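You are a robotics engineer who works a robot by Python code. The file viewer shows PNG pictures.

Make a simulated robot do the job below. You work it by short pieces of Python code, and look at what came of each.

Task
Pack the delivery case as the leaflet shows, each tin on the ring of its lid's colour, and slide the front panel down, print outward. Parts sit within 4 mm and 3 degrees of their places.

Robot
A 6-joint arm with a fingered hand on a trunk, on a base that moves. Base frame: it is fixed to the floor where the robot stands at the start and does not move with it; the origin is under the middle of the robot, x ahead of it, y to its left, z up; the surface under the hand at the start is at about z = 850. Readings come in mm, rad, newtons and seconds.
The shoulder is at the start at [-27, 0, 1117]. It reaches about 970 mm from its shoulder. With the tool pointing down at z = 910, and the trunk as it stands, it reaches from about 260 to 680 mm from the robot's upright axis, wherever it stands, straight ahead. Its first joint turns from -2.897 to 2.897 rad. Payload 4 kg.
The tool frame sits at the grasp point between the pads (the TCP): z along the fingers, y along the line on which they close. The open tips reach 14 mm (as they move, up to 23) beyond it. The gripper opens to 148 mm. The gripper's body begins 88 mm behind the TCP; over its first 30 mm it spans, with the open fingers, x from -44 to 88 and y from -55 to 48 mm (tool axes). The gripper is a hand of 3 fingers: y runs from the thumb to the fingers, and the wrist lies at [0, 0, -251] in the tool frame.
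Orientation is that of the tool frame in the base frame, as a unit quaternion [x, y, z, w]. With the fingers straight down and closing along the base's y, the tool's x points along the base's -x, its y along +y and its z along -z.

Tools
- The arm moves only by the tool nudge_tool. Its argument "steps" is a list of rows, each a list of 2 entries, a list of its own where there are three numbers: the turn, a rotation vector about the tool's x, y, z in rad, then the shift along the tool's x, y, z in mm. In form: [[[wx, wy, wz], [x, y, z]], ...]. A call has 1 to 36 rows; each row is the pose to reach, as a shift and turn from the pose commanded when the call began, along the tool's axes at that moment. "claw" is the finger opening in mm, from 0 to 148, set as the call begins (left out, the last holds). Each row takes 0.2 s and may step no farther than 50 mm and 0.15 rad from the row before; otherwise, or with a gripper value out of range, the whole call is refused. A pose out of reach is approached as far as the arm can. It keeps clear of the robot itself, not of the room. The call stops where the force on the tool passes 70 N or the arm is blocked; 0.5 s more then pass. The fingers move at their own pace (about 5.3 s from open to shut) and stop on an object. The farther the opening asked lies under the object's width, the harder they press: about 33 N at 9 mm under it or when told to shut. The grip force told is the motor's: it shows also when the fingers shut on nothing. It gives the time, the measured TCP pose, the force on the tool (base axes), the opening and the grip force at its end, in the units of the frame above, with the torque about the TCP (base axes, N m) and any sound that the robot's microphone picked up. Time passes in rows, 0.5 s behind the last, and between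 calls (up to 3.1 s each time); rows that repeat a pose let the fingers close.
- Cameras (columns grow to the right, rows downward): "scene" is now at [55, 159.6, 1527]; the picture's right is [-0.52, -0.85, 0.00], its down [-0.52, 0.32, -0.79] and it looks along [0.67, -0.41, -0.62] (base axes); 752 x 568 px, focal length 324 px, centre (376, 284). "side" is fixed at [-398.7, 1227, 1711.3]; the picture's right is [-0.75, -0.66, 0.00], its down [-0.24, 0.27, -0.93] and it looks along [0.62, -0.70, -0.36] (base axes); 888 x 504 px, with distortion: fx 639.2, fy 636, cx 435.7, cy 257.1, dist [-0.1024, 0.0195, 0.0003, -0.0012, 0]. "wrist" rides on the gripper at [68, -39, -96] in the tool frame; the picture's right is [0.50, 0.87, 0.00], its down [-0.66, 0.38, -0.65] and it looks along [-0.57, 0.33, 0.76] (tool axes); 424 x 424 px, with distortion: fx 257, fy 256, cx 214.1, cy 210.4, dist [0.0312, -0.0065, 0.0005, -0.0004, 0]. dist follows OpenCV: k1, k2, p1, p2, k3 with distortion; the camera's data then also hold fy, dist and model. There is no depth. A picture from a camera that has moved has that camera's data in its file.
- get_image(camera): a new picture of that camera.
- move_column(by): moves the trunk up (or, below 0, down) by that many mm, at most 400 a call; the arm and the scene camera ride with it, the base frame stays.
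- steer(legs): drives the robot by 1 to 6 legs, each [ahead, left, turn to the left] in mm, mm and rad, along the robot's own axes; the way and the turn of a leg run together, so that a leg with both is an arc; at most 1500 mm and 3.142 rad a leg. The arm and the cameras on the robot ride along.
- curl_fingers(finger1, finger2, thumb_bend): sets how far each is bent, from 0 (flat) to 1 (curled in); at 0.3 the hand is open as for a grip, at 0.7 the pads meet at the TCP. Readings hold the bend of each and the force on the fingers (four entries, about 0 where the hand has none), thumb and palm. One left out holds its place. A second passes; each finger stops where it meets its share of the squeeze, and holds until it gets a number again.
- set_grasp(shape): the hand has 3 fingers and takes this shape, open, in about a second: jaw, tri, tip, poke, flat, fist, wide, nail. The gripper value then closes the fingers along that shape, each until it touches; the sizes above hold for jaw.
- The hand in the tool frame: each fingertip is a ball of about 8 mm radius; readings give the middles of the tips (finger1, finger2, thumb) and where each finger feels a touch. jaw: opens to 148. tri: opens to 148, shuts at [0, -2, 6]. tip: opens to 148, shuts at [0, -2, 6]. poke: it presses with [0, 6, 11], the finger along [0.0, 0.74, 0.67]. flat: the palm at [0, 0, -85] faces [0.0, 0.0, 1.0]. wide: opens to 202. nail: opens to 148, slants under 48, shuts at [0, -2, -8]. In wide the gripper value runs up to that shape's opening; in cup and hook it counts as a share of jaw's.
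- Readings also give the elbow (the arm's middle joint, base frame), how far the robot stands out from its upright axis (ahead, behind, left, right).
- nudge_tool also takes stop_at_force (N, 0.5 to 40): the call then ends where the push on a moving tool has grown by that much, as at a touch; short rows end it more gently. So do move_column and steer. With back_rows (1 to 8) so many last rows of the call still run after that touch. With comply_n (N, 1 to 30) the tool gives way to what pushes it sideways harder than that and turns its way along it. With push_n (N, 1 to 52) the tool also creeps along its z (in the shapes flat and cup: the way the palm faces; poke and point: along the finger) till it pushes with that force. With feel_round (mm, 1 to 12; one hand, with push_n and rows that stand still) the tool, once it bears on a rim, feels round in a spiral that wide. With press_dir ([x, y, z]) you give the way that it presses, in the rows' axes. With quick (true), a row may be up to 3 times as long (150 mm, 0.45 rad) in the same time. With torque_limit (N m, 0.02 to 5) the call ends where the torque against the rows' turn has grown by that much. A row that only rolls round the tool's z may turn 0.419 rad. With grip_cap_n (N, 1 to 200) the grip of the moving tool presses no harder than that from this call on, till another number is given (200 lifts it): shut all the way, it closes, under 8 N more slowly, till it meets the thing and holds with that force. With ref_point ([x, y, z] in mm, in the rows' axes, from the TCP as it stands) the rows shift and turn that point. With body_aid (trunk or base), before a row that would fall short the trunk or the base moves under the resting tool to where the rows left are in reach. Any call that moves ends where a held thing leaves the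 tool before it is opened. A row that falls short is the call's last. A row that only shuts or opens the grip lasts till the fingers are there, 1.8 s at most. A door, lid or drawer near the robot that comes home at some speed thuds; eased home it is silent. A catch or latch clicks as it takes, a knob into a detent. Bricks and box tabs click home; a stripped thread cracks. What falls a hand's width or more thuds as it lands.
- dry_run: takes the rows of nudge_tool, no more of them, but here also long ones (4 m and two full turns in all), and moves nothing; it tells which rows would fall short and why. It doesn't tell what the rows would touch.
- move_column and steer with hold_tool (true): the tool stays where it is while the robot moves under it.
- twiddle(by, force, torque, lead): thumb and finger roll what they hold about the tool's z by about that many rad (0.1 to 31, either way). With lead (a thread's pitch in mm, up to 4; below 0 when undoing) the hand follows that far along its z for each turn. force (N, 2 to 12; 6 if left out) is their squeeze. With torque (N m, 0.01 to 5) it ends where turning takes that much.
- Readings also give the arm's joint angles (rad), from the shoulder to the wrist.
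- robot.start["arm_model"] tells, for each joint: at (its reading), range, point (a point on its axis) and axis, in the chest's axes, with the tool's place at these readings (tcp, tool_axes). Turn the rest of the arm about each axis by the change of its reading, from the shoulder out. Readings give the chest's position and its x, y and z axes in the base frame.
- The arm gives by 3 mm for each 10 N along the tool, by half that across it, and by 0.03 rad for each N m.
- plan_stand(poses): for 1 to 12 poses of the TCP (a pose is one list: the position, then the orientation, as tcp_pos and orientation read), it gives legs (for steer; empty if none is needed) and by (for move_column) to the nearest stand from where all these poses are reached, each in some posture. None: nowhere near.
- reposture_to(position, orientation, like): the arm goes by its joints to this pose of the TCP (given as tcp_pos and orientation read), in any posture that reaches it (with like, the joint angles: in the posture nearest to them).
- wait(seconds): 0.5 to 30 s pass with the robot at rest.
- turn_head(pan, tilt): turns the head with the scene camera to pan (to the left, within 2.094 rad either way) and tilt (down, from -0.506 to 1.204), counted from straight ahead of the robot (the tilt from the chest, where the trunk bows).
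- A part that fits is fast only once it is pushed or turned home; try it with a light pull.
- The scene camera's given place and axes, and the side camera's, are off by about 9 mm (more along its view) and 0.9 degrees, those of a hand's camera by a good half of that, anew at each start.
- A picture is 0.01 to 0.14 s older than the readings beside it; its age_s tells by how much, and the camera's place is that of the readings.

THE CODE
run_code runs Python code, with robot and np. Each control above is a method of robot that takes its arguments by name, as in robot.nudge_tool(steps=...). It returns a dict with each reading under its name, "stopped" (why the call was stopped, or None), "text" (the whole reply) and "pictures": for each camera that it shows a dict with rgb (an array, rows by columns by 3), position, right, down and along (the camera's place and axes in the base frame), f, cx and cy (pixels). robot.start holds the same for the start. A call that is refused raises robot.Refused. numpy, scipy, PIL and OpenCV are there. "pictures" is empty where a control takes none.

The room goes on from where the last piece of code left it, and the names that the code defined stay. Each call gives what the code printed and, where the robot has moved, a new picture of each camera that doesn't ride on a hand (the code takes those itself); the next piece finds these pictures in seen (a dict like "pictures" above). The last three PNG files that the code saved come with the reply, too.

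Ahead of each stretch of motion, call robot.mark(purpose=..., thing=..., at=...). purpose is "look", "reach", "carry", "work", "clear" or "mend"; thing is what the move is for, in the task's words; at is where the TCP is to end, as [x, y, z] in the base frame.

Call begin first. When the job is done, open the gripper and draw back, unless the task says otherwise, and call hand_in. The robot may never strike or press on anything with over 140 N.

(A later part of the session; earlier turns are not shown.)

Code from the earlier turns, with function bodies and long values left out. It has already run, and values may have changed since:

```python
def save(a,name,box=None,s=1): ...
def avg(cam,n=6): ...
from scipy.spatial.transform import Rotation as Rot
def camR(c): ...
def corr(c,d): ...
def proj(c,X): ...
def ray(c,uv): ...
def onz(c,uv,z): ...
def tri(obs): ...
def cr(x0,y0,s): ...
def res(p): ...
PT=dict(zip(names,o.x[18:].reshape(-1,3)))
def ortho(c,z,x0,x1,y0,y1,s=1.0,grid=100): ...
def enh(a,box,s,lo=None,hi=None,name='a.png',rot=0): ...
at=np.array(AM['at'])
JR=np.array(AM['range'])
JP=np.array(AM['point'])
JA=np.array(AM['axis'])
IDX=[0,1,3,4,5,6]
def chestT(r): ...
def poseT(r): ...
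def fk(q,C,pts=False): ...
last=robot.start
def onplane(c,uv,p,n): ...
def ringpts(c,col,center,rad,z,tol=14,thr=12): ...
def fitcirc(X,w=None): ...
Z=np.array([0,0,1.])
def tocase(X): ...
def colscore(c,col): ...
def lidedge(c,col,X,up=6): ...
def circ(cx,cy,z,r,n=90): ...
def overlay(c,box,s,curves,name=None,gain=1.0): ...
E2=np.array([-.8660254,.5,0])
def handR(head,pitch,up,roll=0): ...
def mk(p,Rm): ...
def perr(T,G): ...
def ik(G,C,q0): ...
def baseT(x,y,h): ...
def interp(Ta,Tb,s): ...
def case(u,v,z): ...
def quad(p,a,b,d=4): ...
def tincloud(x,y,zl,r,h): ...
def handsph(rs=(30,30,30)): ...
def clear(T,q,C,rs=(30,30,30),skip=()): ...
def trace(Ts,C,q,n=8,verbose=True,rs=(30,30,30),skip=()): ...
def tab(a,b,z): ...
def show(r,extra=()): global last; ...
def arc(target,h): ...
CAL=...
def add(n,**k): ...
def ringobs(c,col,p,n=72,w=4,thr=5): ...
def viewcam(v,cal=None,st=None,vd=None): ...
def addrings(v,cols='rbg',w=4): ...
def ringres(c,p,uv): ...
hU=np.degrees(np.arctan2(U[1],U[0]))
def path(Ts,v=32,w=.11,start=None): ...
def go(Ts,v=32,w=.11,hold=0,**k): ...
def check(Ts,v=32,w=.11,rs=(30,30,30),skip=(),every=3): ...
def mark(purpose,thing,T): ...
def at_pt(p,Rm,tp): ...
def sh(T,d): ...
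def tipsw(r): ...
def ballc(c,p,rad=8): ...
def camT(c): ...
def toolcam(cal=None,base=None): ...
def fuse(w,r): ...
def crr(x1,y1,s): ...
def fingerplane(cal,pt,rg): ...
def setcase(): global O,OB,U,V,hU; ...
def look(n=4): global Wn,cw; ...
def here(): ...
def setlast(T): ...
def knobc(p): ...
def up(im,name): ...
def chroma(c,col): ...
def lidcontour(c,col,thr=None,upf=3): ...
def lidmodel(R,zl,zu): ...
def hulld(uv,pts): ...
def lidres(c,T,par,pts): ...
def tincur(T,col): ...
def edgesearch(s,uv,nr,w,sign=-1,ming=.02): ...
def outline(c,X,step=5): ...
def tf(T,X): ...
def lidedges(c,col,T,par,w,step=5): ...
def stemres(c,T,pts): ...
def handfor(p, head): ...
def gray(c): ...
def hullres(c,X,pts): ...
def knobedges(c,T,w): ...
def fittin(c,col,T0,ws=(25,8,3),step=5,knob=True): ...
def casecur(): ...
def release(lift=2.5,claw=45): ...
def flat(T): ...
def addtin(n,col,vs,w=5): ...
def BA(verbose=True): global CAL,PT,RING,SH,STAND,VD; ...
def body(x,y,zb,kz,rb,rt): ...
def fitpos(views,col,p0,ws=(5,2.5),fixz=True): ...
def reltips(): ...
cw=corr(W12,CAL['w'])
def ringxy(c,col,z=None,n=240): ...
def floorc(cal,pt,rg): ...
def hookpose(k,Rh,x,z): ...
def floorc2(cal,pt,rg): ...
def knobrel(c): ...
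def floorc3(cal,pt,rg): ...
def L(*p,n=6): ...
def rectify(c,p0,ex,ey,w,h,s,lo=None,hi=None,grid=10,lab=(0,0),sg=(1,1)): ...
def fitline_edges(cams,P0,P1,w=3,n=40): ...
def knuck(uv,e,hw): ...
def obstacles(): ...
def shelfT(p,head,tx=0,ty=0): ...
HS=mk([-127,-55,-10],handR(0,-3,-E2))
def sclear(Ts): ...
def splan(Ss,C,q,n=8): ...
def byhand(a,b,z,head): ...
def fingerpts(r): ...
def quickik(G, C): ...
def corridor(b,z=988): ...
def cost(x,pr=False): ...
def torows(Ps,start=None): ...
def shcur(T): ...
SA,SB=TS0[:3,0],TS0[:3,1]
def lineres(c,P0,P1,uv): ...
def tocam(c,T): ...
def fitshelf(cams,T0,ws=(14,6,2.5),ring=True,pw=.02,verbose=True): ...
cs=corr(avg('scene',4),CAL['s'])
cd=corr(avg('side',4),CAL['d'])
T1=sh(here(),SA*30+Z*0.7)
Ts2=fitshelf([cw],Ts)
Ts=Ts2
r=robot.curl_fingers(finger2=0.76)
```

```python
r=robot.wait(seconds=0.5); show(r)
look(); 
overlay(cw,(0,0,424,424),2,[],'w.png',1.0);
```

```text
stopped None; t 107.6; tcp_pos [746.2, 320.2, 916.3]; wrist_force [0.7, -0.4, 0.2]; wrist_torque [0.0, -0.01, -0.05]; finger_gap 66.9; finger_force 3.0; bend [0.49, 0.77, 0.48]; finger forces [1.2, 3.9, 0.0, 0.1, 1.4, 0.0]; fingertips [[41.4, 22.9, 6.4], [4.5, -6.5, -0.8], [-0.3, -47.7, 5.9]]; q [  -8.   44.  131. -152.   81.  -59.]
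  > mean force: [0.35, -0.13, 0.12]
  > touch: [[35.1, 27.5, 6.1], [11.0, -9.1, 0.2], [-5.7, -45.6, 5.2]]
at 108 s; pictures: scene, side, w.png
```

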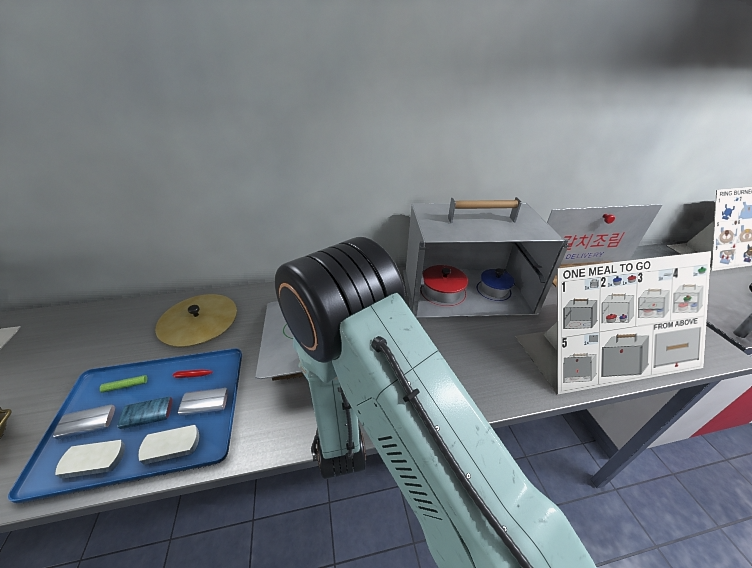

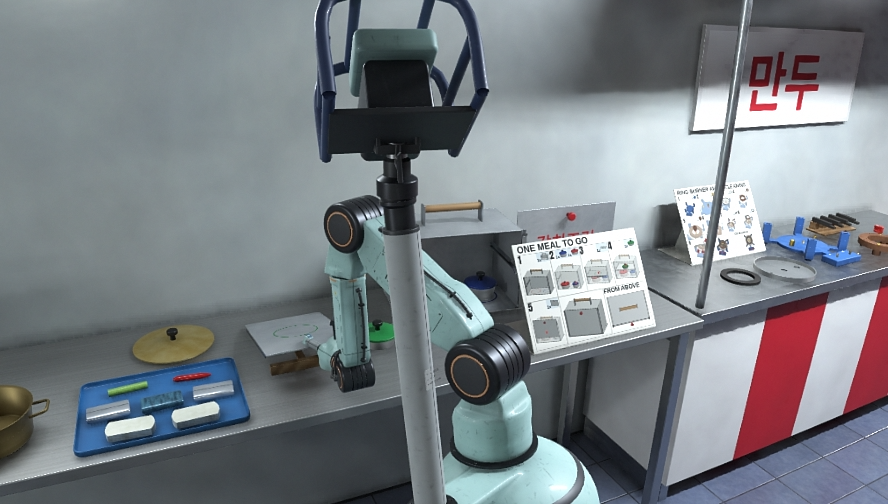

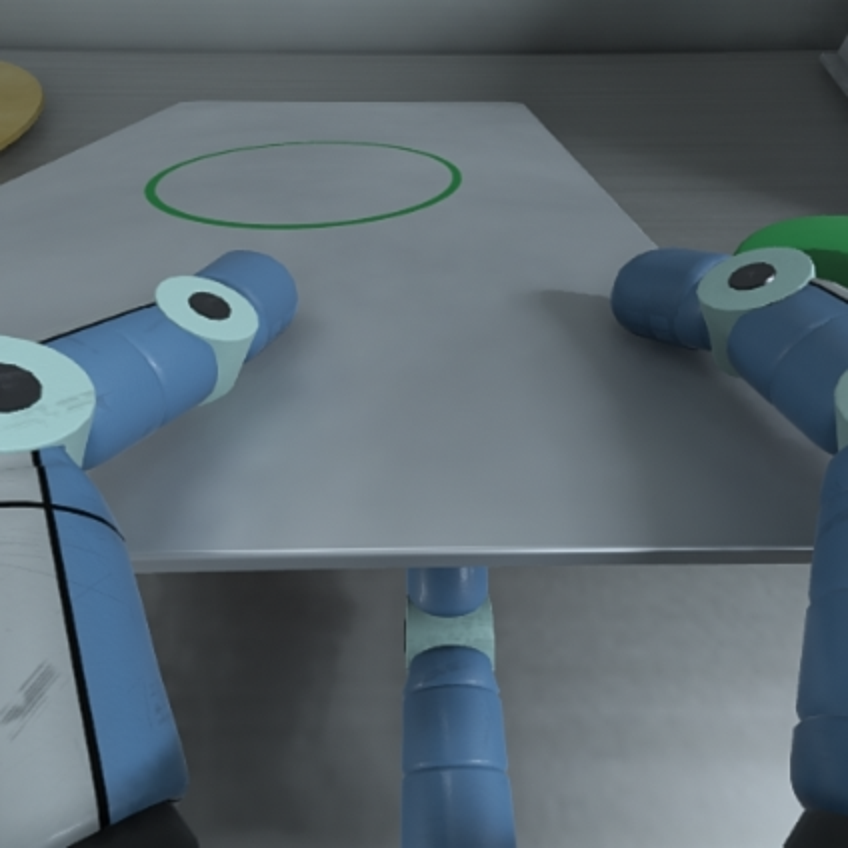

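```python
T0=Ts@mk([110,0,-3],Rot.from_euler('Y',12.5,degrees=True).as_matrix())@mk([-110,0,3],np.eye(3))
Tq=fitshelf([cw],T0,ws=(20,10,5,2.5))
SH=np.linalg.inv(here())@Tq
print(np.linalg.inv(Tq)@np.c_[tipsw(last),np.ones(3)].T)
print('touch in shelf',tf(np.linalg.inv(SH),np.array(last['touch'])))
e=tf(SH,np.array([[-177.5,-100,0],[-177.5,0,0],[0,-53,0]]));print('edge in tool: up',e@-E2,'z',e[:,2])
print(np.linalg.inv(SH))
overlay(cw,(0,0,424,424),2,shcur(Tq),'w.png',1.0);
```

```text
shelf fit [ 4.6  -1.44  0.72 -0.01  0.87  1.05] [72, 29, 40, 21, 16] 0.11 pos [882.59 314.24 903.86] ypr [-23.57  13.32   0.3 ]
[[-121.92 -127.73 -120.58]
 [ -89.89  -45.79   -7.91]
 [   7.43   -9.86    6.84]
 [   1.      1.      1.  ]]
touch in shelf [[-120.95  -90.77   -0.19]
 [-125.85  -46.9    -2.78]
 [-120.1    -7.06    1.25]]
edge in tool: up [18.27 18.03 13.73] z [-50.22 -52.35 126.19]
[[  -0.03   -0.01    1.   -125.75]
 [  -0.5    -0.86   -0.02  -49.24]
 [   0.86   -0.5     0.02  -16.86]
 [   0.      0.      0.      1.  ]]
at 108 s; pictures: w.png
```

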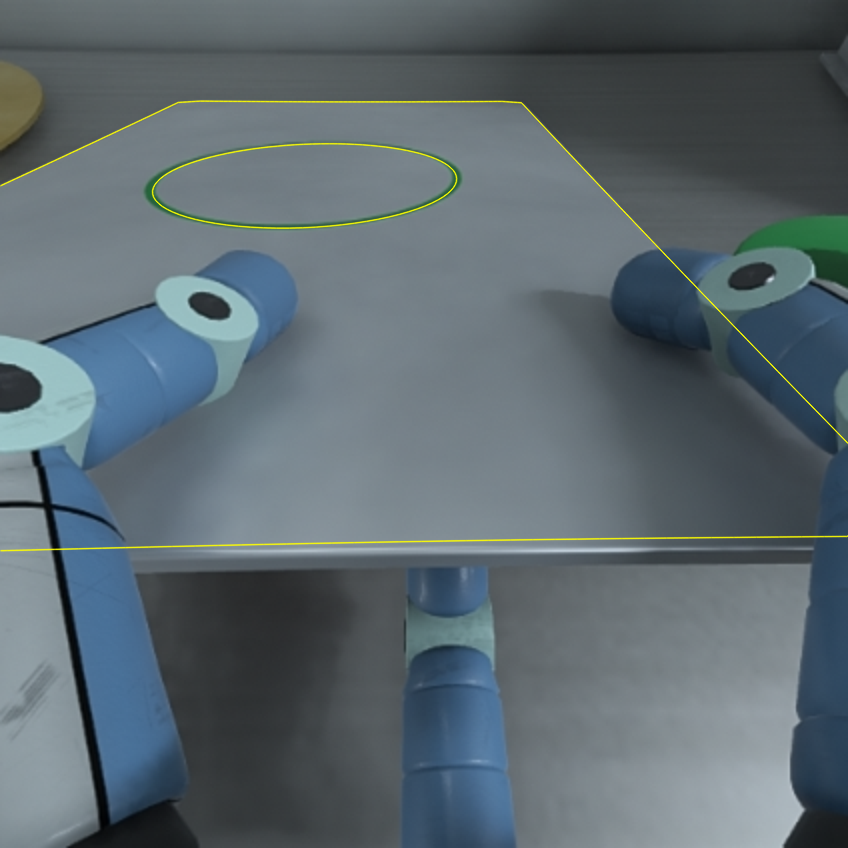

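```python
r=robot.curl_fingers(finger1=0.515,finger2=0.78,thumb_bend=0.515); show(r)
look(); 
def inhand(T0):
    global SH,Tq
    Tq=fitshelf([cw],T0,ws=(20,10,5,2.5))
    SH=np.linalg.inv(here())@Tq
    t=[x for x in last['touch'] if x is not None]
    if t: print('touch in shelf',tf(np.linalg.inv(SH),np.array(t)).round(1).tolist())
    e=tf(SH,np.array([[-177.5,-100,0],[-177.5,0,0],[0,-53,0]]));print('edge in tool: up',e@-E2,'z',e[:,2],'tcp in shelf',np.linalg.inv(SH)[:3,3])
    overlay(cw,(0,0,424,424),2,shcur(Tq),'w.png',1.0)
inhand(Tq)
```

```text
stopped None; t 108.7; tcp_pos [746.1, 320.3, 916.3]; wrist_force [-0.5, 0.5, -1.6]; wrist_torque [0.02, -0.03, 0.01]; finger_gap 59.0; finger_force 0.6; bend [0.51, 0.75, 0.51]; finger forces [0.0, 1.3, 0.1, 0.1, 0.0, 0.0]; fingertips [[36.8, 21.8, 4.9], [0.3, 4.9, -4.4], [-0.2, -42.8, 6.1]]; q [  -8.   44.  131. -152.   81.  -59.]
  > mean force: [0.16, 0.08, -0.87]
  > touch: [-, [5.6, 1.5, -3.4], -]
shelf fit [ 1.04 -1.8  -4.32 -0.14 -2.39  1.23] [72, 28, 40, 22, 15] 0.13 pos [881.89 312.61 899.42] ypr [-22.33  10.93   0.42]
touch in shelf [[-131.8, -48.6, -3.2]]
edge in tool: up [6.73 6.4  9.54] z [-47.03 -51.05 128.41] tcp in shelf [-128.32  -44.62   -7.37]
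at 109 s; pictures: scene, side, w.png
```

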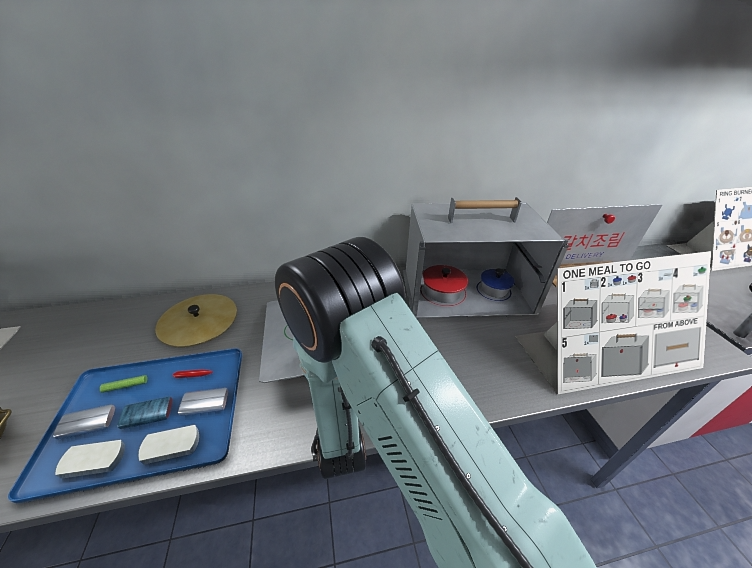

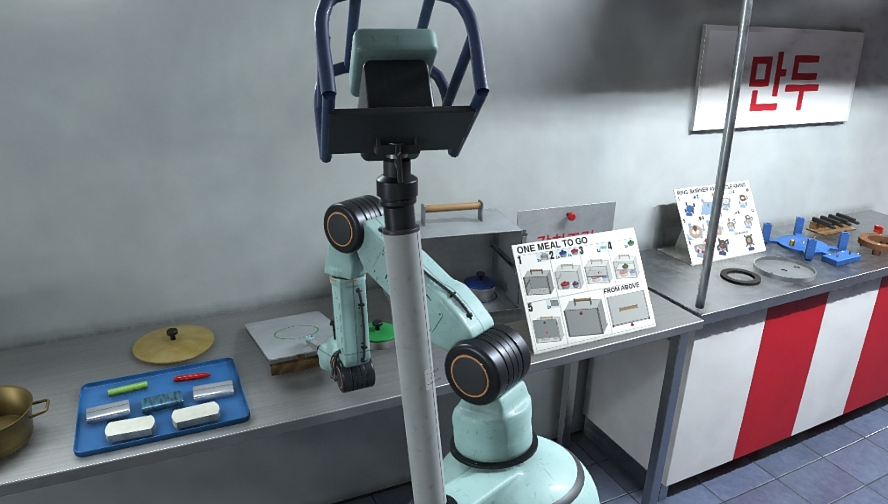

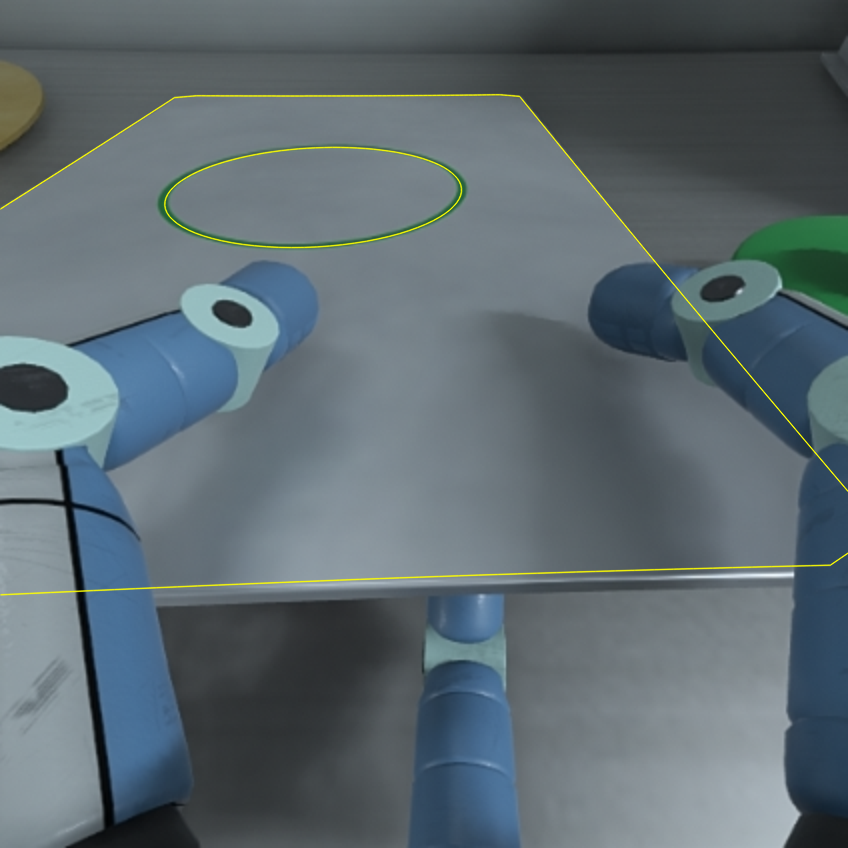

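```python
r=robot.wait(seconds=0.5); show(r)
look(); inhand(Tq)
```

```text
stopped None; t 109.2; tcp_pos [746.1, 320.3, 916.3]; wrist_force [0.4, -0.4, -1.9]; wrist_torque [0.01, -0.03, 0.02]; finger_gap 59.2; finger_force 0.9; bend [0.51, 0.75, 0.51]; finger forces [0.1, 1.4, 0.0, 0.1, 0.1, 0.0]; fingertips [[36.8, 21.8, 4.9], [0.3, 4.9, -4.4], [-0.2, -42.8, 6.1]]; q [  -8.   44.  131. -152.   81.  -59.]
  > mean force: [-0.28, 0.23, -0.99]
  > touch: [-, [5.3, 2.6, -3.9], -]
shelf fit [-0.04  0.02  0.04 -0.01  0.    0.01] [72, 28, 40, 22, 14] 0.15 pos [881.87 312.64 899.46] ypr [-22.32  10.93   0.42]
touch in shelf [[-132.3, -49.4, -4.1]]
edge in tool: up [6.79 6.44 9.59] z [-47.04 -51.09 128.39] tcp in shelf [-128.29  -44.6    -7.42]
at 109 s; pictures: scene, side, w.png
```

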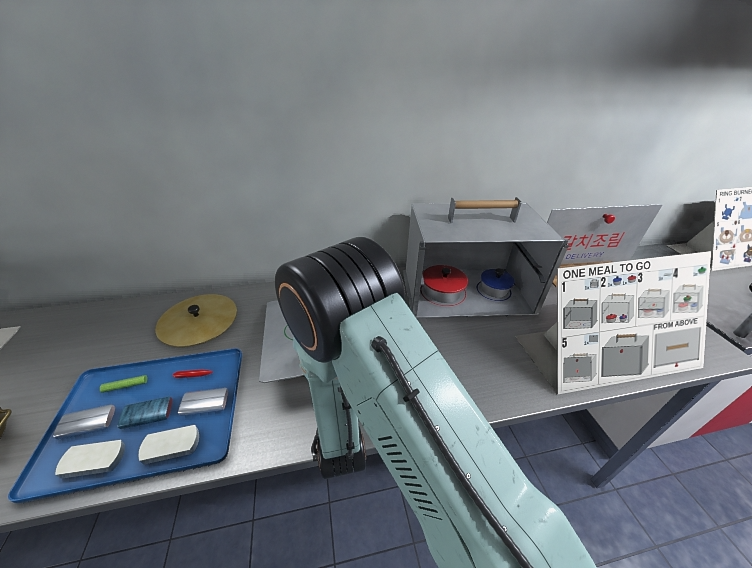

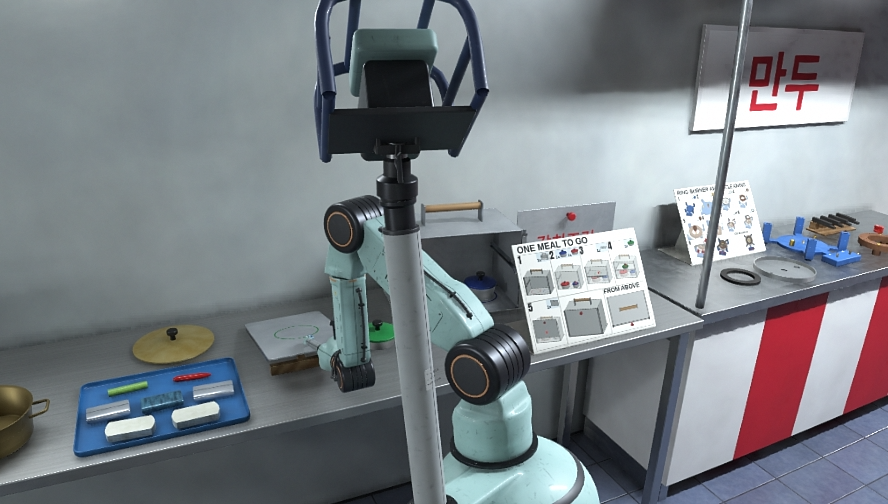

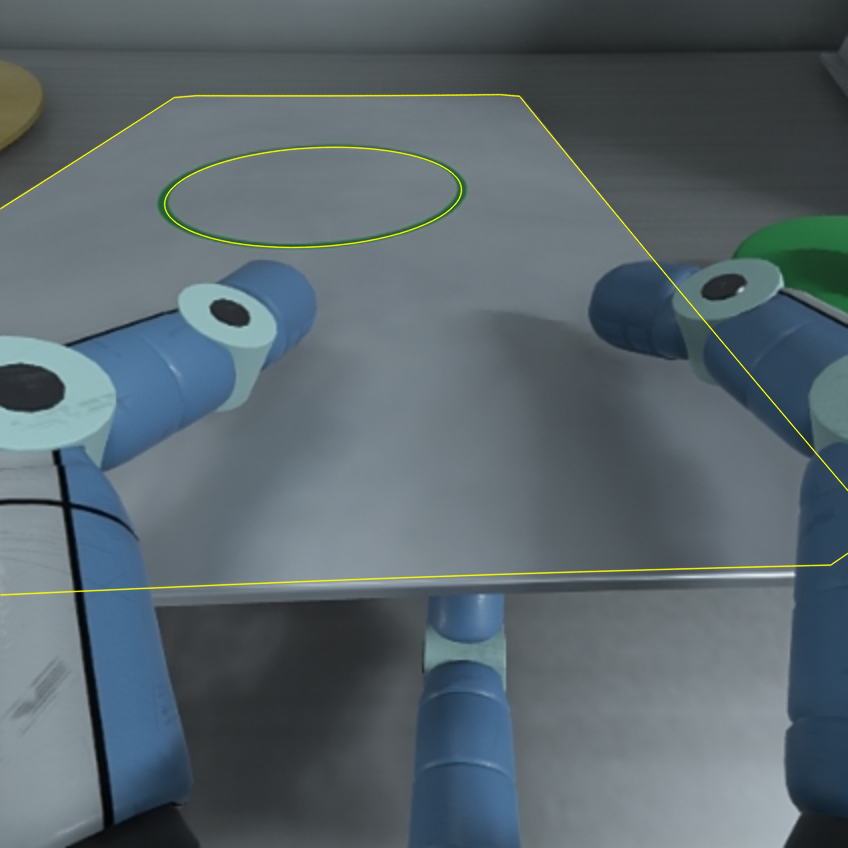

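```python
r=robot.curl_fingers(finger2=0.82); show(r)
look(); inhand(Tq)
```

```text
stopped None; t 110.3; tcp_pos [746.2, 320.5, 916.4]; wrist_force [0.6, 1.3, -1.0]; wrist_torque [-0.02, -0.13, 0.07]; finger_gap 60.9; finger_force 8.0; bend [0.5, 0.8, 0.52]; finger forces [3.3, 8.0, 0.1, 0.0, 3.9, 0.0]; fingertips [[37.8, 23.5, 7.1], [5.9, -2.1, -11.2], [-0.2, -42.8, 6.1]]; q [  -8.   45.  131. -152.   82.  -59.]
  > mean force: [0.17, -0.05, -0.5]
  > touch: [[33.7, 25.2, 5.0], [11.0, -4.0, -6.6], [-5.0, -39.3, 6.4]]
shelf fit [-0.5   0.74  3.14  0.16  2.05 -0.39] [72, 30, 40, 22, 16] 0.12 pos [882.24 313.26 902.64] ypr [-22.7   12.98   0.5 ]
touch in shelf [[-124.6, -84.5, 1.5], [-134.9, -47.5, -3.7], [-120.7, -9.4, 0.5]]
edge in tool: up [16.17 15.94 12.5 ] z [-47.41 -50.65 128.44] tcp in shelf [-127.99  -45.64  -15.06]
at 110 s; pictures: scene, side, w.png
```

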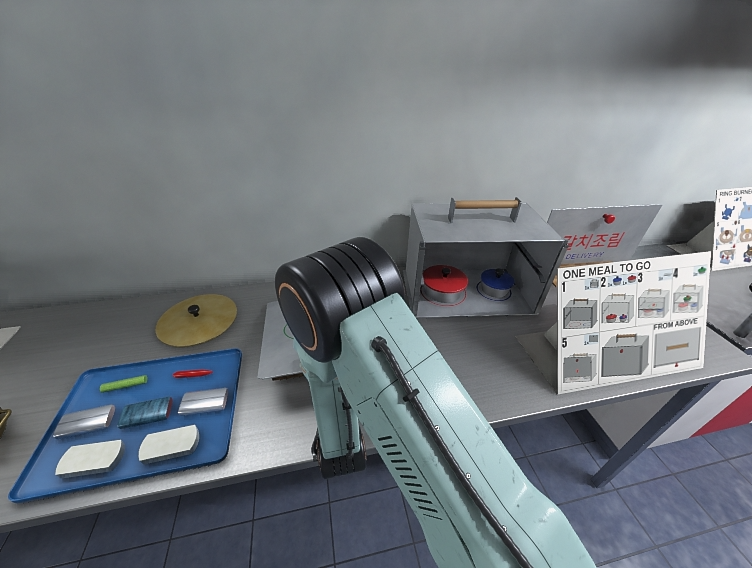

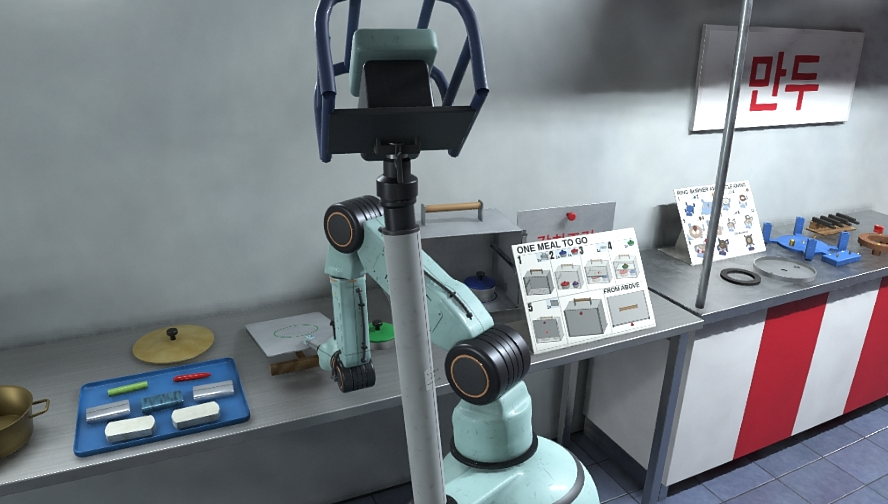

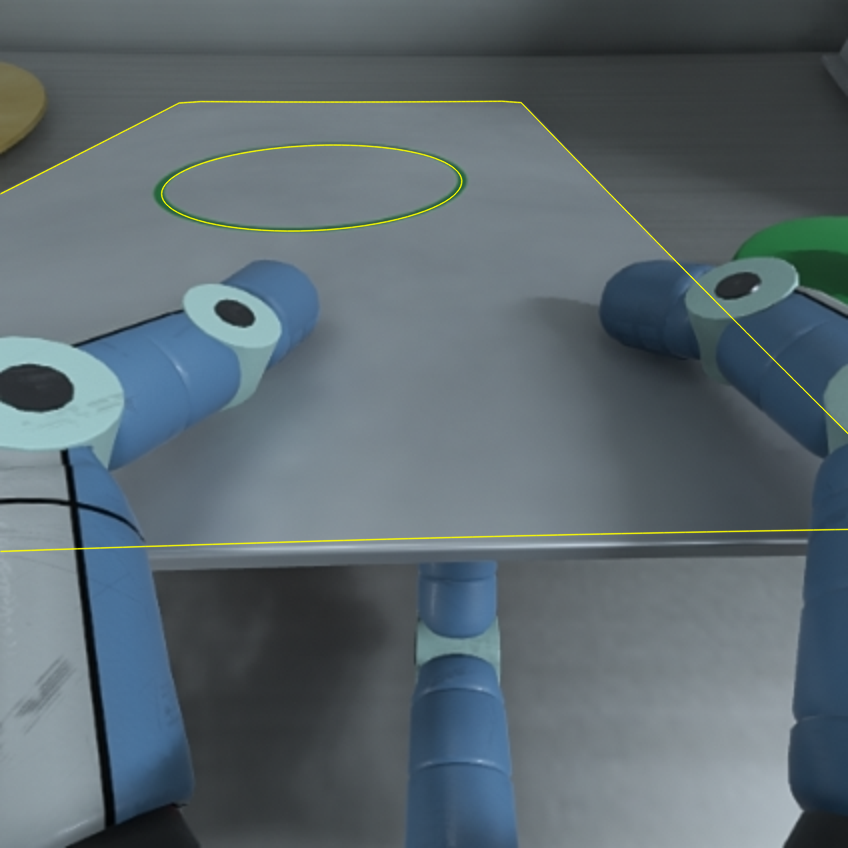

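```python
setlast(here())
T1=mk(here()[:3,3]+Z*22,handR(-24.68,3,-E2))
check([T1],v=6,w=.03,rs=(43,5,43))
mark('carry','shelf',T1)
r=go([T1],v=6,w=.03)
look(); inhand(here()@SH@mk([-139,0,0],Rot.from_euler('Y',4,degrees=True).as_matrix())@mk([139,0,0],np.eye(3)))
```

```text
1 [ -80. -646. 1092.  286.  253.  306.] err 83.9 min5 253 step 961 LIMIT {'slat': 25, 'tab': 14}
2 [ -81. -644. 1092.  282.  254.  304.] err 83.4 min5 253 step 2 LIMIT {'slat': 29, 'tab': 18}
3 [ -82. -643. 1092.  279.  254.  302.] err 83.3 min5 254 step 1 LIMIT {'slat': 34, 'tab': 25}
8 every row is in reach
fingertips at the last pose, as now bent (base frame): [[739.0, 282.0, 960.0], [738.0, 324.0, 945.0], [770.0, 351.0, 959.0]]
stopped None; t 112.1; tcp_pos [748.4, 321.5, 938.3]; wrist_force [-0.4, -0.2, -2.3]; wrist_torque [0.02, 0.33, 0.02]; finger_gap 58.2; finger_force 8.9; bend [0.51, 0.78, 0.53]; finger forces [4.3, 10.1, 0.0, 0.0, 2.8, 0.0]; fingertips [[36.3, 25.0, 6.2], [1.7, -1.2, -7.8], [0.2, -39.6, 6.0]]; q [  -9.   47.  131. -152.   92.  -59.]
  > touch: [[45.7, 35.5, -45.7], [6.2, -5.9, -1.6], [-6.8, -55.3, -48.1]]
  > joints allow a turn about the tool's z of: [4.014, -1.92]
rows 8 err mm [ 1.99  0.76 -0.03] deg [-0.18  0.7  -0.15]
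shelf fit [ 25.22  -4.29 -19.59   3.42  -0.49   3.34] [15, 6, 35, 8, 12] 0.39 pos [902.1  300.72 908.89] ypr [-19.61   8.11   3.39]
touch in shelf [[-206.2, -80.0, 29.6], [-156.3, -29.3, 16.9], [-199.1, 24.5, 23.6]]
edge in tool: up [-11.16  -4.95 -22.37] z [-18.03 -26.54 154.19] tcp in shelf [-154.26  -31.99    8.83]
at 112 s; pictures: scene, side, w.png
```

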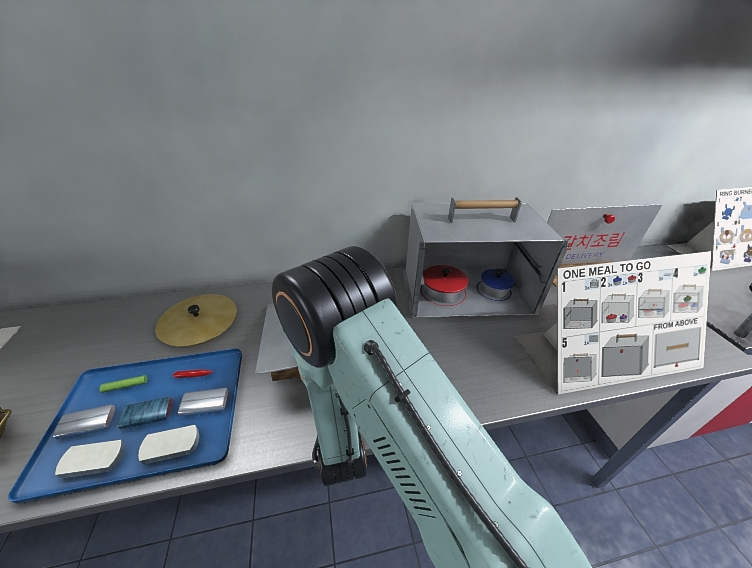

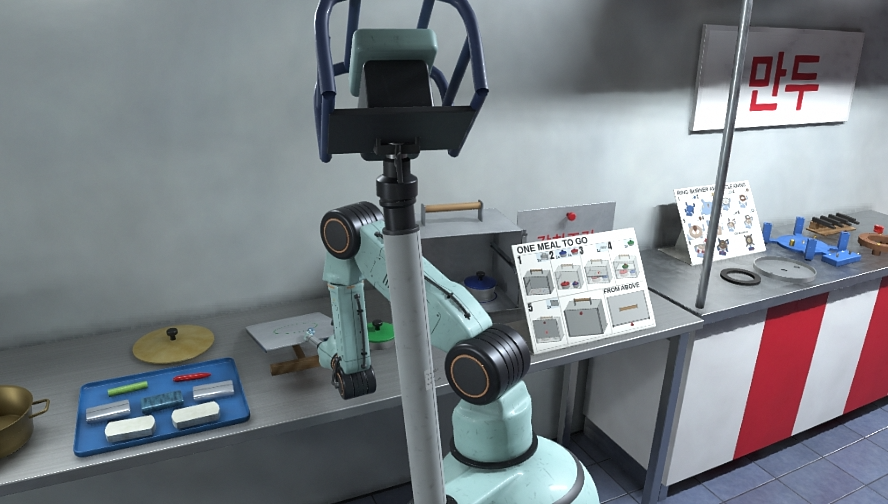

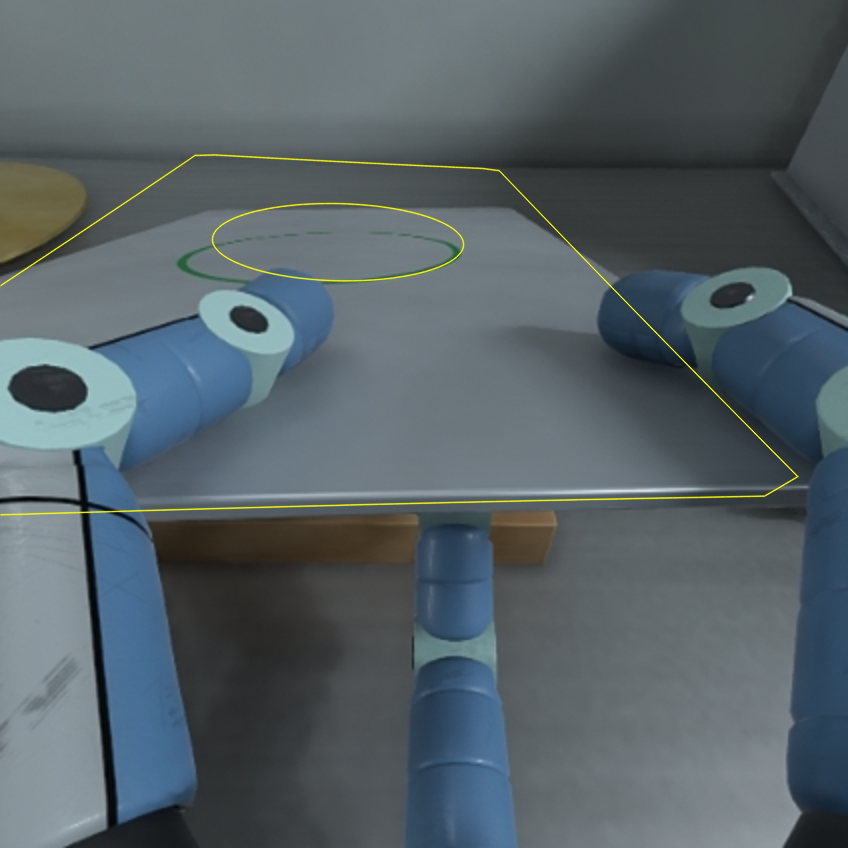

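```python
def guess(tilt,dx=-130,dy=-46):
    Rt=np.c_[[0,0,1],np.cross(-E2,[0,0,1]),-E2]
    return here()@mk(np.array(last['fingertips'][1])-E2*10.5,Rt)@mk([0,0,0],Rot.from_euler('Y',tilt,degrees=True).as_matrix())@mk([-dx,-dy,0],np.eye(3))
for tl in (10,12,14): inhand(guess(tl,-135))
print(tf(Tq,np.array([[105,0,-3],[177,0,-3],[177,-110,-9]])))
```

```text
shelf fit [ 4.61  4.51 -7.28 -0.59  2.98  1.65] [59, 27, 40, 25, 19] 0.12 pos [884.74 313.71 910.39] ypr [-23.19  16.52  -0.67]
touch in shelf [[-181.7, -99.1, -0.6], [-134.1, -44.8, -3.3], [-181.0, 5.8, -0.0]]
edge in tool: up [ 21.47  21.03 -18.61] z [-41.44 -44.47 130.03] tcp in shelf [-130.77  -46.87  -11.02]
shelf fit [ 4.78  4.51 -2.4  -0.62  0.98  1.64] [59, 27, 40, 25, 19] 0.11 pos [884.74 313.71 910.38] ypr [-23.2   16.52  -0.68]
touch in shelf [[-181.7, -99.2, -0.6], [-134.1, -44.9, -3.3], [-181.0, 5.7, -0.0]]
edge in tool: up [ 21.47  21.03 -18.61] z [-41.44 -44.46 130.03] tcp in shelf [-130.76  -46.88  -11.02]
shelf fit [ 4.79  4.5   2.47 -0.65 -1.02  1.63] [59, 27, 40, 25, 19] 0.12 pos [884.75 313.7  910.38] ypr [-23.2   16.51  -0.67]
touch in shelf [[-181.7, -99.1, -0.6], [-134.1, -44.8, -3.2], [-181.1, 5.8, -0.0]]
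edge in tool: up [ 21.47  21.03 -18.61] z [-41.43 -44.46 130.03] tcp in shelf [-130.77  -46.87  -11.02]
[[ 976.48  274.35  877.66]
 [1039.93  247.16  857.19]
 [ 995.34  146.52  852.68]]
at 112 s; pictures: w.png
```

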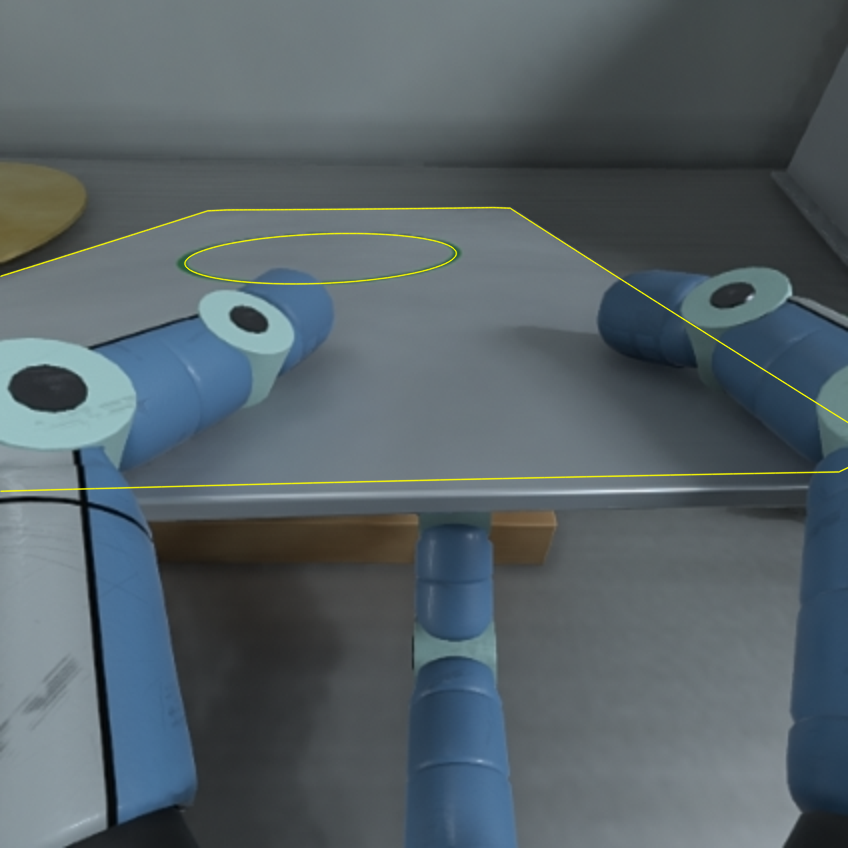

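```python
look(); inhand(Tq)
print(np.degrees(JR), IDX, last['joint angles'])
print(perr(fk(np.array(last['joint angles']),chestT(last)),here()))
print(tocase(PT['kg']))
```

```text
shelf fit [ 0.   -0.02 -0.    0.01  0.    0.01] [59, 27, 40, 25, 19] 0.1 pos [884.74 313.68 910.38] ypr [-23.19  16.51  -0.67]
touch in shelf [[-181.7, -99.1, -0.6], [-134.2, -44.8, -3.2], [-181.1, 5.8, -0.0]]
edge in tool: up [ 21.45  21.03 -18.62] z [-41.42 -44.45 130.04] tcp in shelf [-130.78  -46.84  -11.01]
[[-164.  164.]
 [ -84.  118.]
 [   0.    0.]
 [   2.  147.]
 [-164.  164.]
 [-115.  115.]
 [-172.  172.]] [0, 1, 3, 4, 5, 6] [-0.15, 0.82, 0.0, 2.278, -2.646, 1.602, -1.028]
[-681.21  169.98 -796.56  300.38  547.73  559.8 ]
[[-102.23  274.56  915.65]]
at 112 s; pictures: w.png
```

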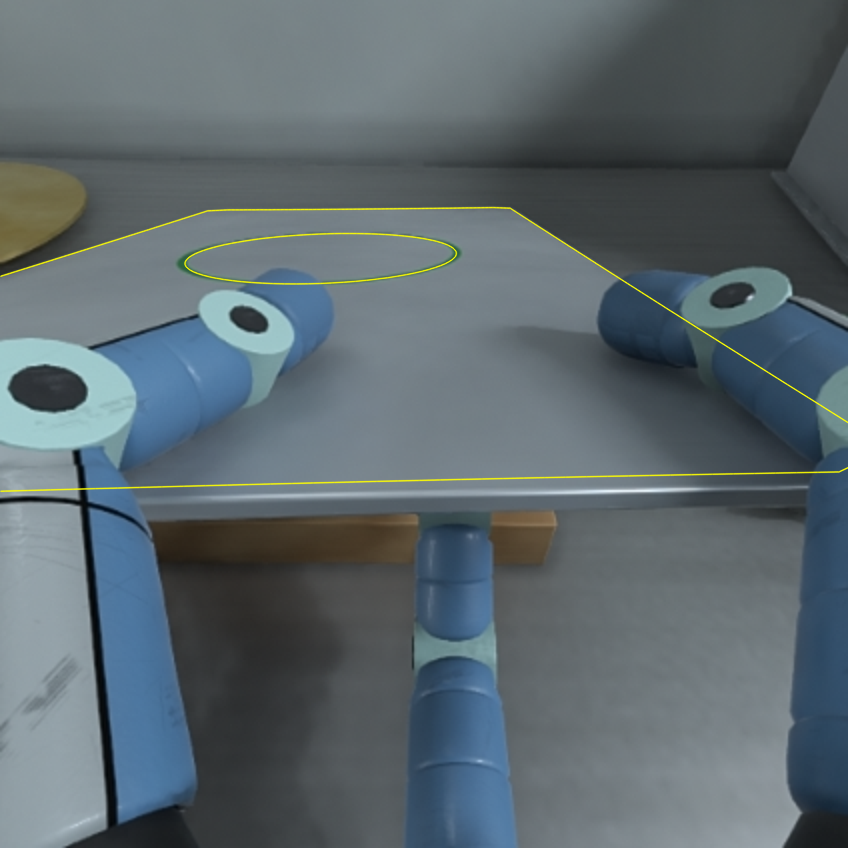

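```python
am=robot.start['arm_model'];print(am.keys() if isinstance(am,dict) else am)
for tr in (0,1):
    T0=np.eye(4);T0[:3,:3]=np.array(am['tool_axes']).T if tr else np.array(am['tool_axes']);T0[:3,3]=am['tcp']
    e=perr(fk(np.array(last['joint angles']),chestT(last)),here());print(tr,e)
    if np.linalg.norm(e)<20: TOOL0=T0.copy();break
def fk(q,C,pts=False):
    T=C.copy();out=[]
    for i in IDX:
        out.append((T@np.r_[JP[i],1])[:3])
        R=Rot.from_rotvec(JA[i]/np.linalg.norm(JA[i])*(q[i]-at[i])).as_matrix()
        M=np.eye(4);M[:3,:3]=R;M[:3,3]=JP[i]-R@JP[i];T=T@M
    return (T@TOOL0,np.array(out)) if pts else T@TOOL0
def tilted(SH,d): return SH@mk([-137,0,0],Rot.from_euler('Y',-d,degrees=True).as_matrix())@mk([137,0,0],np.eye(3))
for d in (0,5,9):
    HS=np.linalg.inv(tilted(SH,d));print('tilt',13-d)
    Ss=[Tq,byhand(560,602,985,-24.8),byhand(477,590,990,-56.4),byhand(399,564,990,-88.1),shelfT(tab(558,290,990),-112),shelfT(tab(576,220,990),-114.8),shelfT(case(-97,-15,987),-114.8),shelfT(case(-70,0,985),hU-90),shelfT(case(-12,0,984),hU-90)]
    splan(Ss,chestT(last),np.array(last['joint angles']),5)
```

```text
dict_keys(['at', 'range', 'point', 'axis', 'slides', 'tcp', 'tool_axes'])
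0 [  0.06   0.34   0.49 -32.24 -64.29 -40.27]
1 [0.06 0.34 0.49 0.44 0.31 0.59]
tilt 13
1 [  -9.   53.  124. -149.  108.  -58.] err 0.0 max5 108  {'slat': 38, 'tab': 17}
2 [ -26.   54.  117. -102.  106.  -62.] err 0.0 max5 108  {'tab': 24, 'Scase': 37}
3 [-28.  56. 105. -70. 111. -69.] err 0.0 max5 111  {'tab': 26, 'Scase': 25}
4 [ -4.  60.  86. -75. 112. -84.] err 0.0 max5 112  {'slat': 20, 'tab': 17, 'Scase': 15, 'Sleaf': 24}
5 [  4.  61.  84. -80. 109. -87.] err 0.0 max5 111  {'g': 29, 'slat': -2, 'tab': 17, 'Scase': 7, 'Sleaf': 1}
6 [ 10.  61.  87. -84. 105. -85.] err 0.0 max5 108  {'g': 15, 'slat': -4, 'tab': 14, 'Scase': 0, 'Sleaf': 4}
7 [  10.   70.   61.  -82.  112. -101.] err 0.0 max5 112  {'case': 48, 'g': -12, 'slat': -9, 'tab': 12, 'Scase': 0, 'Sleaf': 8}
8 [  12.   83.   33.  -90.  112. -118.] err 0.0 max5 112  {'case': -7, 'g': -13, 'slat': -8, 'tab': 11, 'Scase': 2, 'Sleaf': 21}
tilt 8
1 [  -9.   50.  126. -149.  102.  -59.] err 0.0 max5 102  {'slat': 42, 'tab': 36}
2 [ -26.   50.  119. -101.  101.  -64.] err 0.0 max5 102  {'tab': 44, 'Scase': 37}
3 [-29.  53. 106. -69. 107. -71.] err 0.0 max5 107  {'tab': 46, 'Scase': 25}
4 [ -4.  58.  88. -73. 108. -85.] err 0.0 max5 108  {'slat': 35, 'tab': 38, 'Scase': 15, 'Sleaf': 24}
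5 [  3.  59.  85. -77. 105. -87.] err 0.0 max5 107  {'g': 36, 'slat': 17, 'tab': 38, 'Scase': 7, 'Sleaf': 1}
6 [ 10.  58.  88. -82. 101. -86.] err 0.0 max5 104  {'g': 30, 'slat': 15, 'tab': 35, 'Scase': 0, 'Sleaf': 4}
7 [  10.   68.   63.  -79.  108. -101.] err 0.0 max5 108  {'case': 48, 'g': 1, 'slat': 10, 'tab': 33, 'Scase': 0, 'Sleaf': 8}
8 [  12.   79.   36.  -85.  109. -117.] err 0.0 max5 109  {'case': -6, 'g': 0, 'slat': 10, 'tab': 32, 'Scase': 2, 'Sleaf': 21}
tilt 4
1 [ -10.   47.  128. -149.   97.  -59.] err 0.0 max5 97  {'slat': 44, 'tab': 39}
2 [ -27.   48.  120. -101.   97.  -65.] err 0.0 max5 97  {'Scase': 37}
3 [-29.  51. 107. -68. 103. -72.] err 0.0 max5 103  {'Scase': 25}
4 [ -4.  56.  89. -71. 105. -86.] err 0.0 max5 105  {'slat': 48, 'Scase': 15, 'Sleaf': 24}
5 [  3.  57.  86. -75. 102. -88.] err 0.0 max5 104  {'g': 42, 'slat': 33, 'Scase': 7, 'Sleaf': 1}
6 [ 10.  56.  89. -80.  98. -86.] err 0.0 max5 101  {'g': 41, 'slat': 31, 'Scase': 0, 'Sleaf': 4}
7 [  10.   66.   64.  -76.  106. -101.] err 0.0 max5 106  {'case': 48, 'g': 11, 'slat': 26, 'Scase': 0, 'Sleaf': 8}
8 [  11.   77.   39.  -81.  107. -116.] err 0.0 max5 107  {'case': -6, 'g': 11, 'slat': 26, 'tab': 49, 'Scase': 2, 'Sleaf': 21}
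at 112 s; pictures: none, as the robot has not moved
```

```python
r=robot.curl_fingers(finger1=0.43,thumb_bend=0.43); show(r)
look(); inhand(Tq)
r=robot.curl_fingers(finger2=0.88); show(r)
look(); inhand(guess(7,-135))
```

```text
stopped None; t 113.1; tcp_pos [748.6, 319.9, 938.2]; wrist_force [-0.8, 0.5, -0.8]; wrist_torque [-0.01, -0.01, 0.0]; finger_gap 88.2; finger_force 0.3; bend [0.43, 0.77, 0.43]; finger forces [0.0, 1.3, 0.0, 0.1, 0.0, 0.0]; fingertips [[49.1, 31.5, 6.2], [1.8, 0.0, -7.3], [0.2, -59.0, 6.5]]; q [  -9.   47.  130. -152.   92.  -59.]
  > mean force: [-0.17, 0.01, -1.7]
  > touch: [-, [6.2, -2.5, -4.4], -]
shelf fit [ 6.17 -1.43 -0.66  1.17  0.47 -0.08] [48, 33, 40, 9, 22] 0.13 pos [889.45 310.1  908.01] ypr [-23.28  16.99   0.48]
touch in shelf [[-142.4, -48.1, -4.0]]
edge in tool: up [ 18.25  19.54 -23.71] z [-36.29 -38.62 134.87] tcp in shelf [-136.52  -47.36   -9.38]
stopped None; t 114.4; tcp_pos [748.3, 319.6, 936.8]; wrist_force [-0.1, -0.1, 0.2]; wrist_torque [-0.06, 0.29, -0.01]; finger_gap 84.0; finger_force 11.4; bend [0.43, 0.82, 0.41]; finger forces [6.7, 13.1, 0.0, 0.1, 3.8, 0.0]; fingertips [[47.7, 33.1, 6.1], [6.0, -2.4, -12.9], [-0.2, -54.3, 4.7]]; q [  -9.   47.  131. -152.   92.  -59.]
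  > mean force: [-0.06, 0.01, -0.54]
  > touch: [[49.9, 38.4, -34.9], [13.1, -4.8, -7.3], [-6.0, -63.2, -41.2]]
shelf fit [-10.22   2.95  -1.61   2.79  -0.11  -1.13] [16, 4, 40, 8] 0.28 pos [868.68 316.58 929.79] ypr [-25.96  10.65   1.96]
touch in shelf [[-145.3, -108.7, 11.5], [-117.8, -52.7, 1.9], [-154.2, 7.0, 7.5]]
edge in tool: up [16.86 21.45 -2.34] z [-67.97 -65.42 109.4 ] tcp in shelf [-108.96  -50.79  -10.96]
at 114 s; pictures: scene, side, w.png
```

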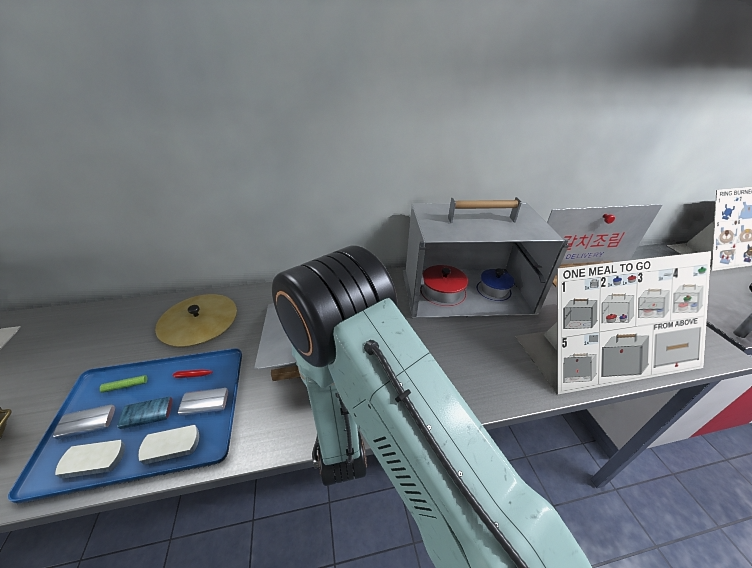

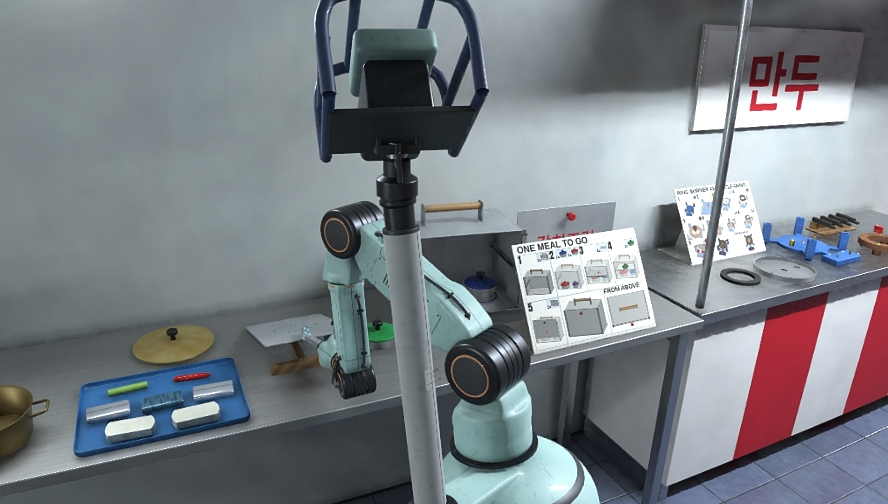

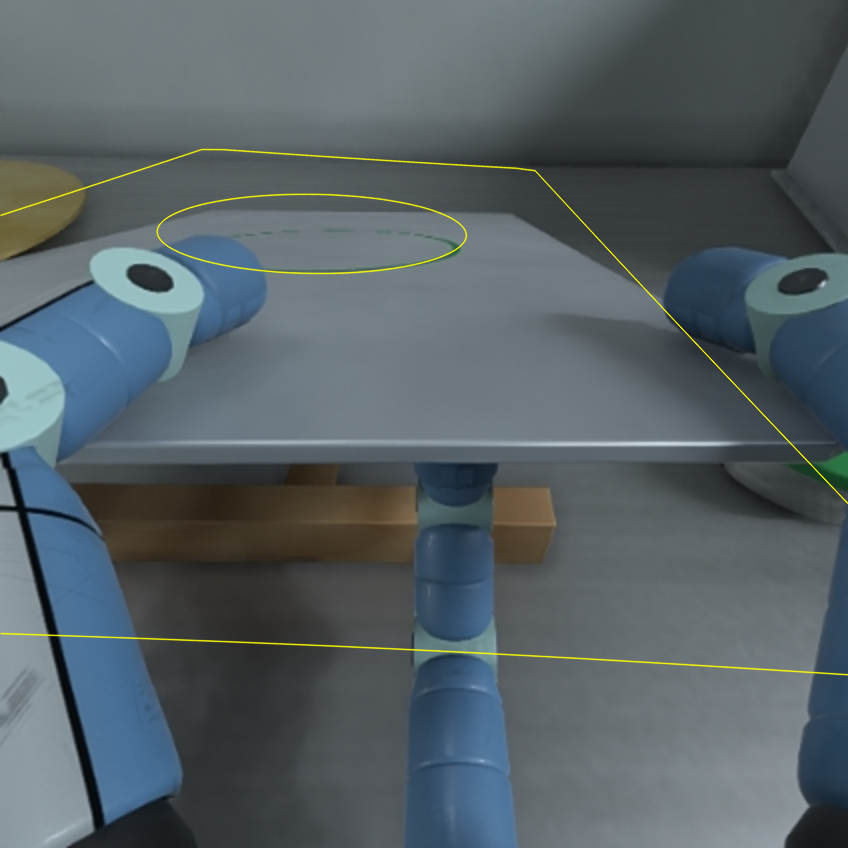

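```python
look(); inhand(guess(15,-150))
print(tf(Tq,np.array([[95,0,-3],[177.5,0,-3],[158,-110,-12]])))
print('shelf centre in original frame',tf(np.linalg.inv(Ts),Tq[:3,3][None]))
Ti=np.linalg.inv(Ts)
for nm,p,z in (('slat near top R',(555,524),877),('slat far top R',(549,489),877),('slat near bottom R',(546,562),851),('near top L',(150,520),877),('far top L',(150,486),877),('bar L',(287,484),877),('bar R',(335,484),877),('wall',(400,162),851)):
    print(nm,tf(Ti,np.atleast_2d(onz(cw,np.array(p)/2,z))))
```

```text
shelf fit [ 2.71  5.21  3.69  0.41 -0.71  1.25] [37, 31, 40, 23, 21] 0.13 pos [890.88 308.62 909.03] ypr [-23.57  18.04   0.19]
touch in shelf [[-178.1, -104.6, 0.4], [-147.7, -49.5, -3.1], [-182.3, 11.4, 0.4]]
edge in tool: up [ 23.49  24.73 -19.72] z [-34.48 -36.41 136.58] tcp in shelf [-137.14  -47.41  -14.63]
[[ 972.83  272.87  876.76]
 [1044.73  241.5   851.21]
 [ 981.1   149.28  848.34]]
shelf centre in original frame [[17.79 -3.08 28.6 ]]
slat near top R [[-108.65  -89.59   -3.24]]
slat far top R [[-94.37 -90.03  -3.25]]
slat near bottom R [[-107.56  -91.37  -29.24]]
near top L [[-108.07   41.29   -3.38]]
far top L [[-94.32  46.56  -3.4 ]]
bar L [[-93.15   0.5   -3.35]]
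bar R [[-93.01 -16.    -3.33]]
wall [[304.04 -22.3  -29.63]]
at 114 s; pictures: w.png
```

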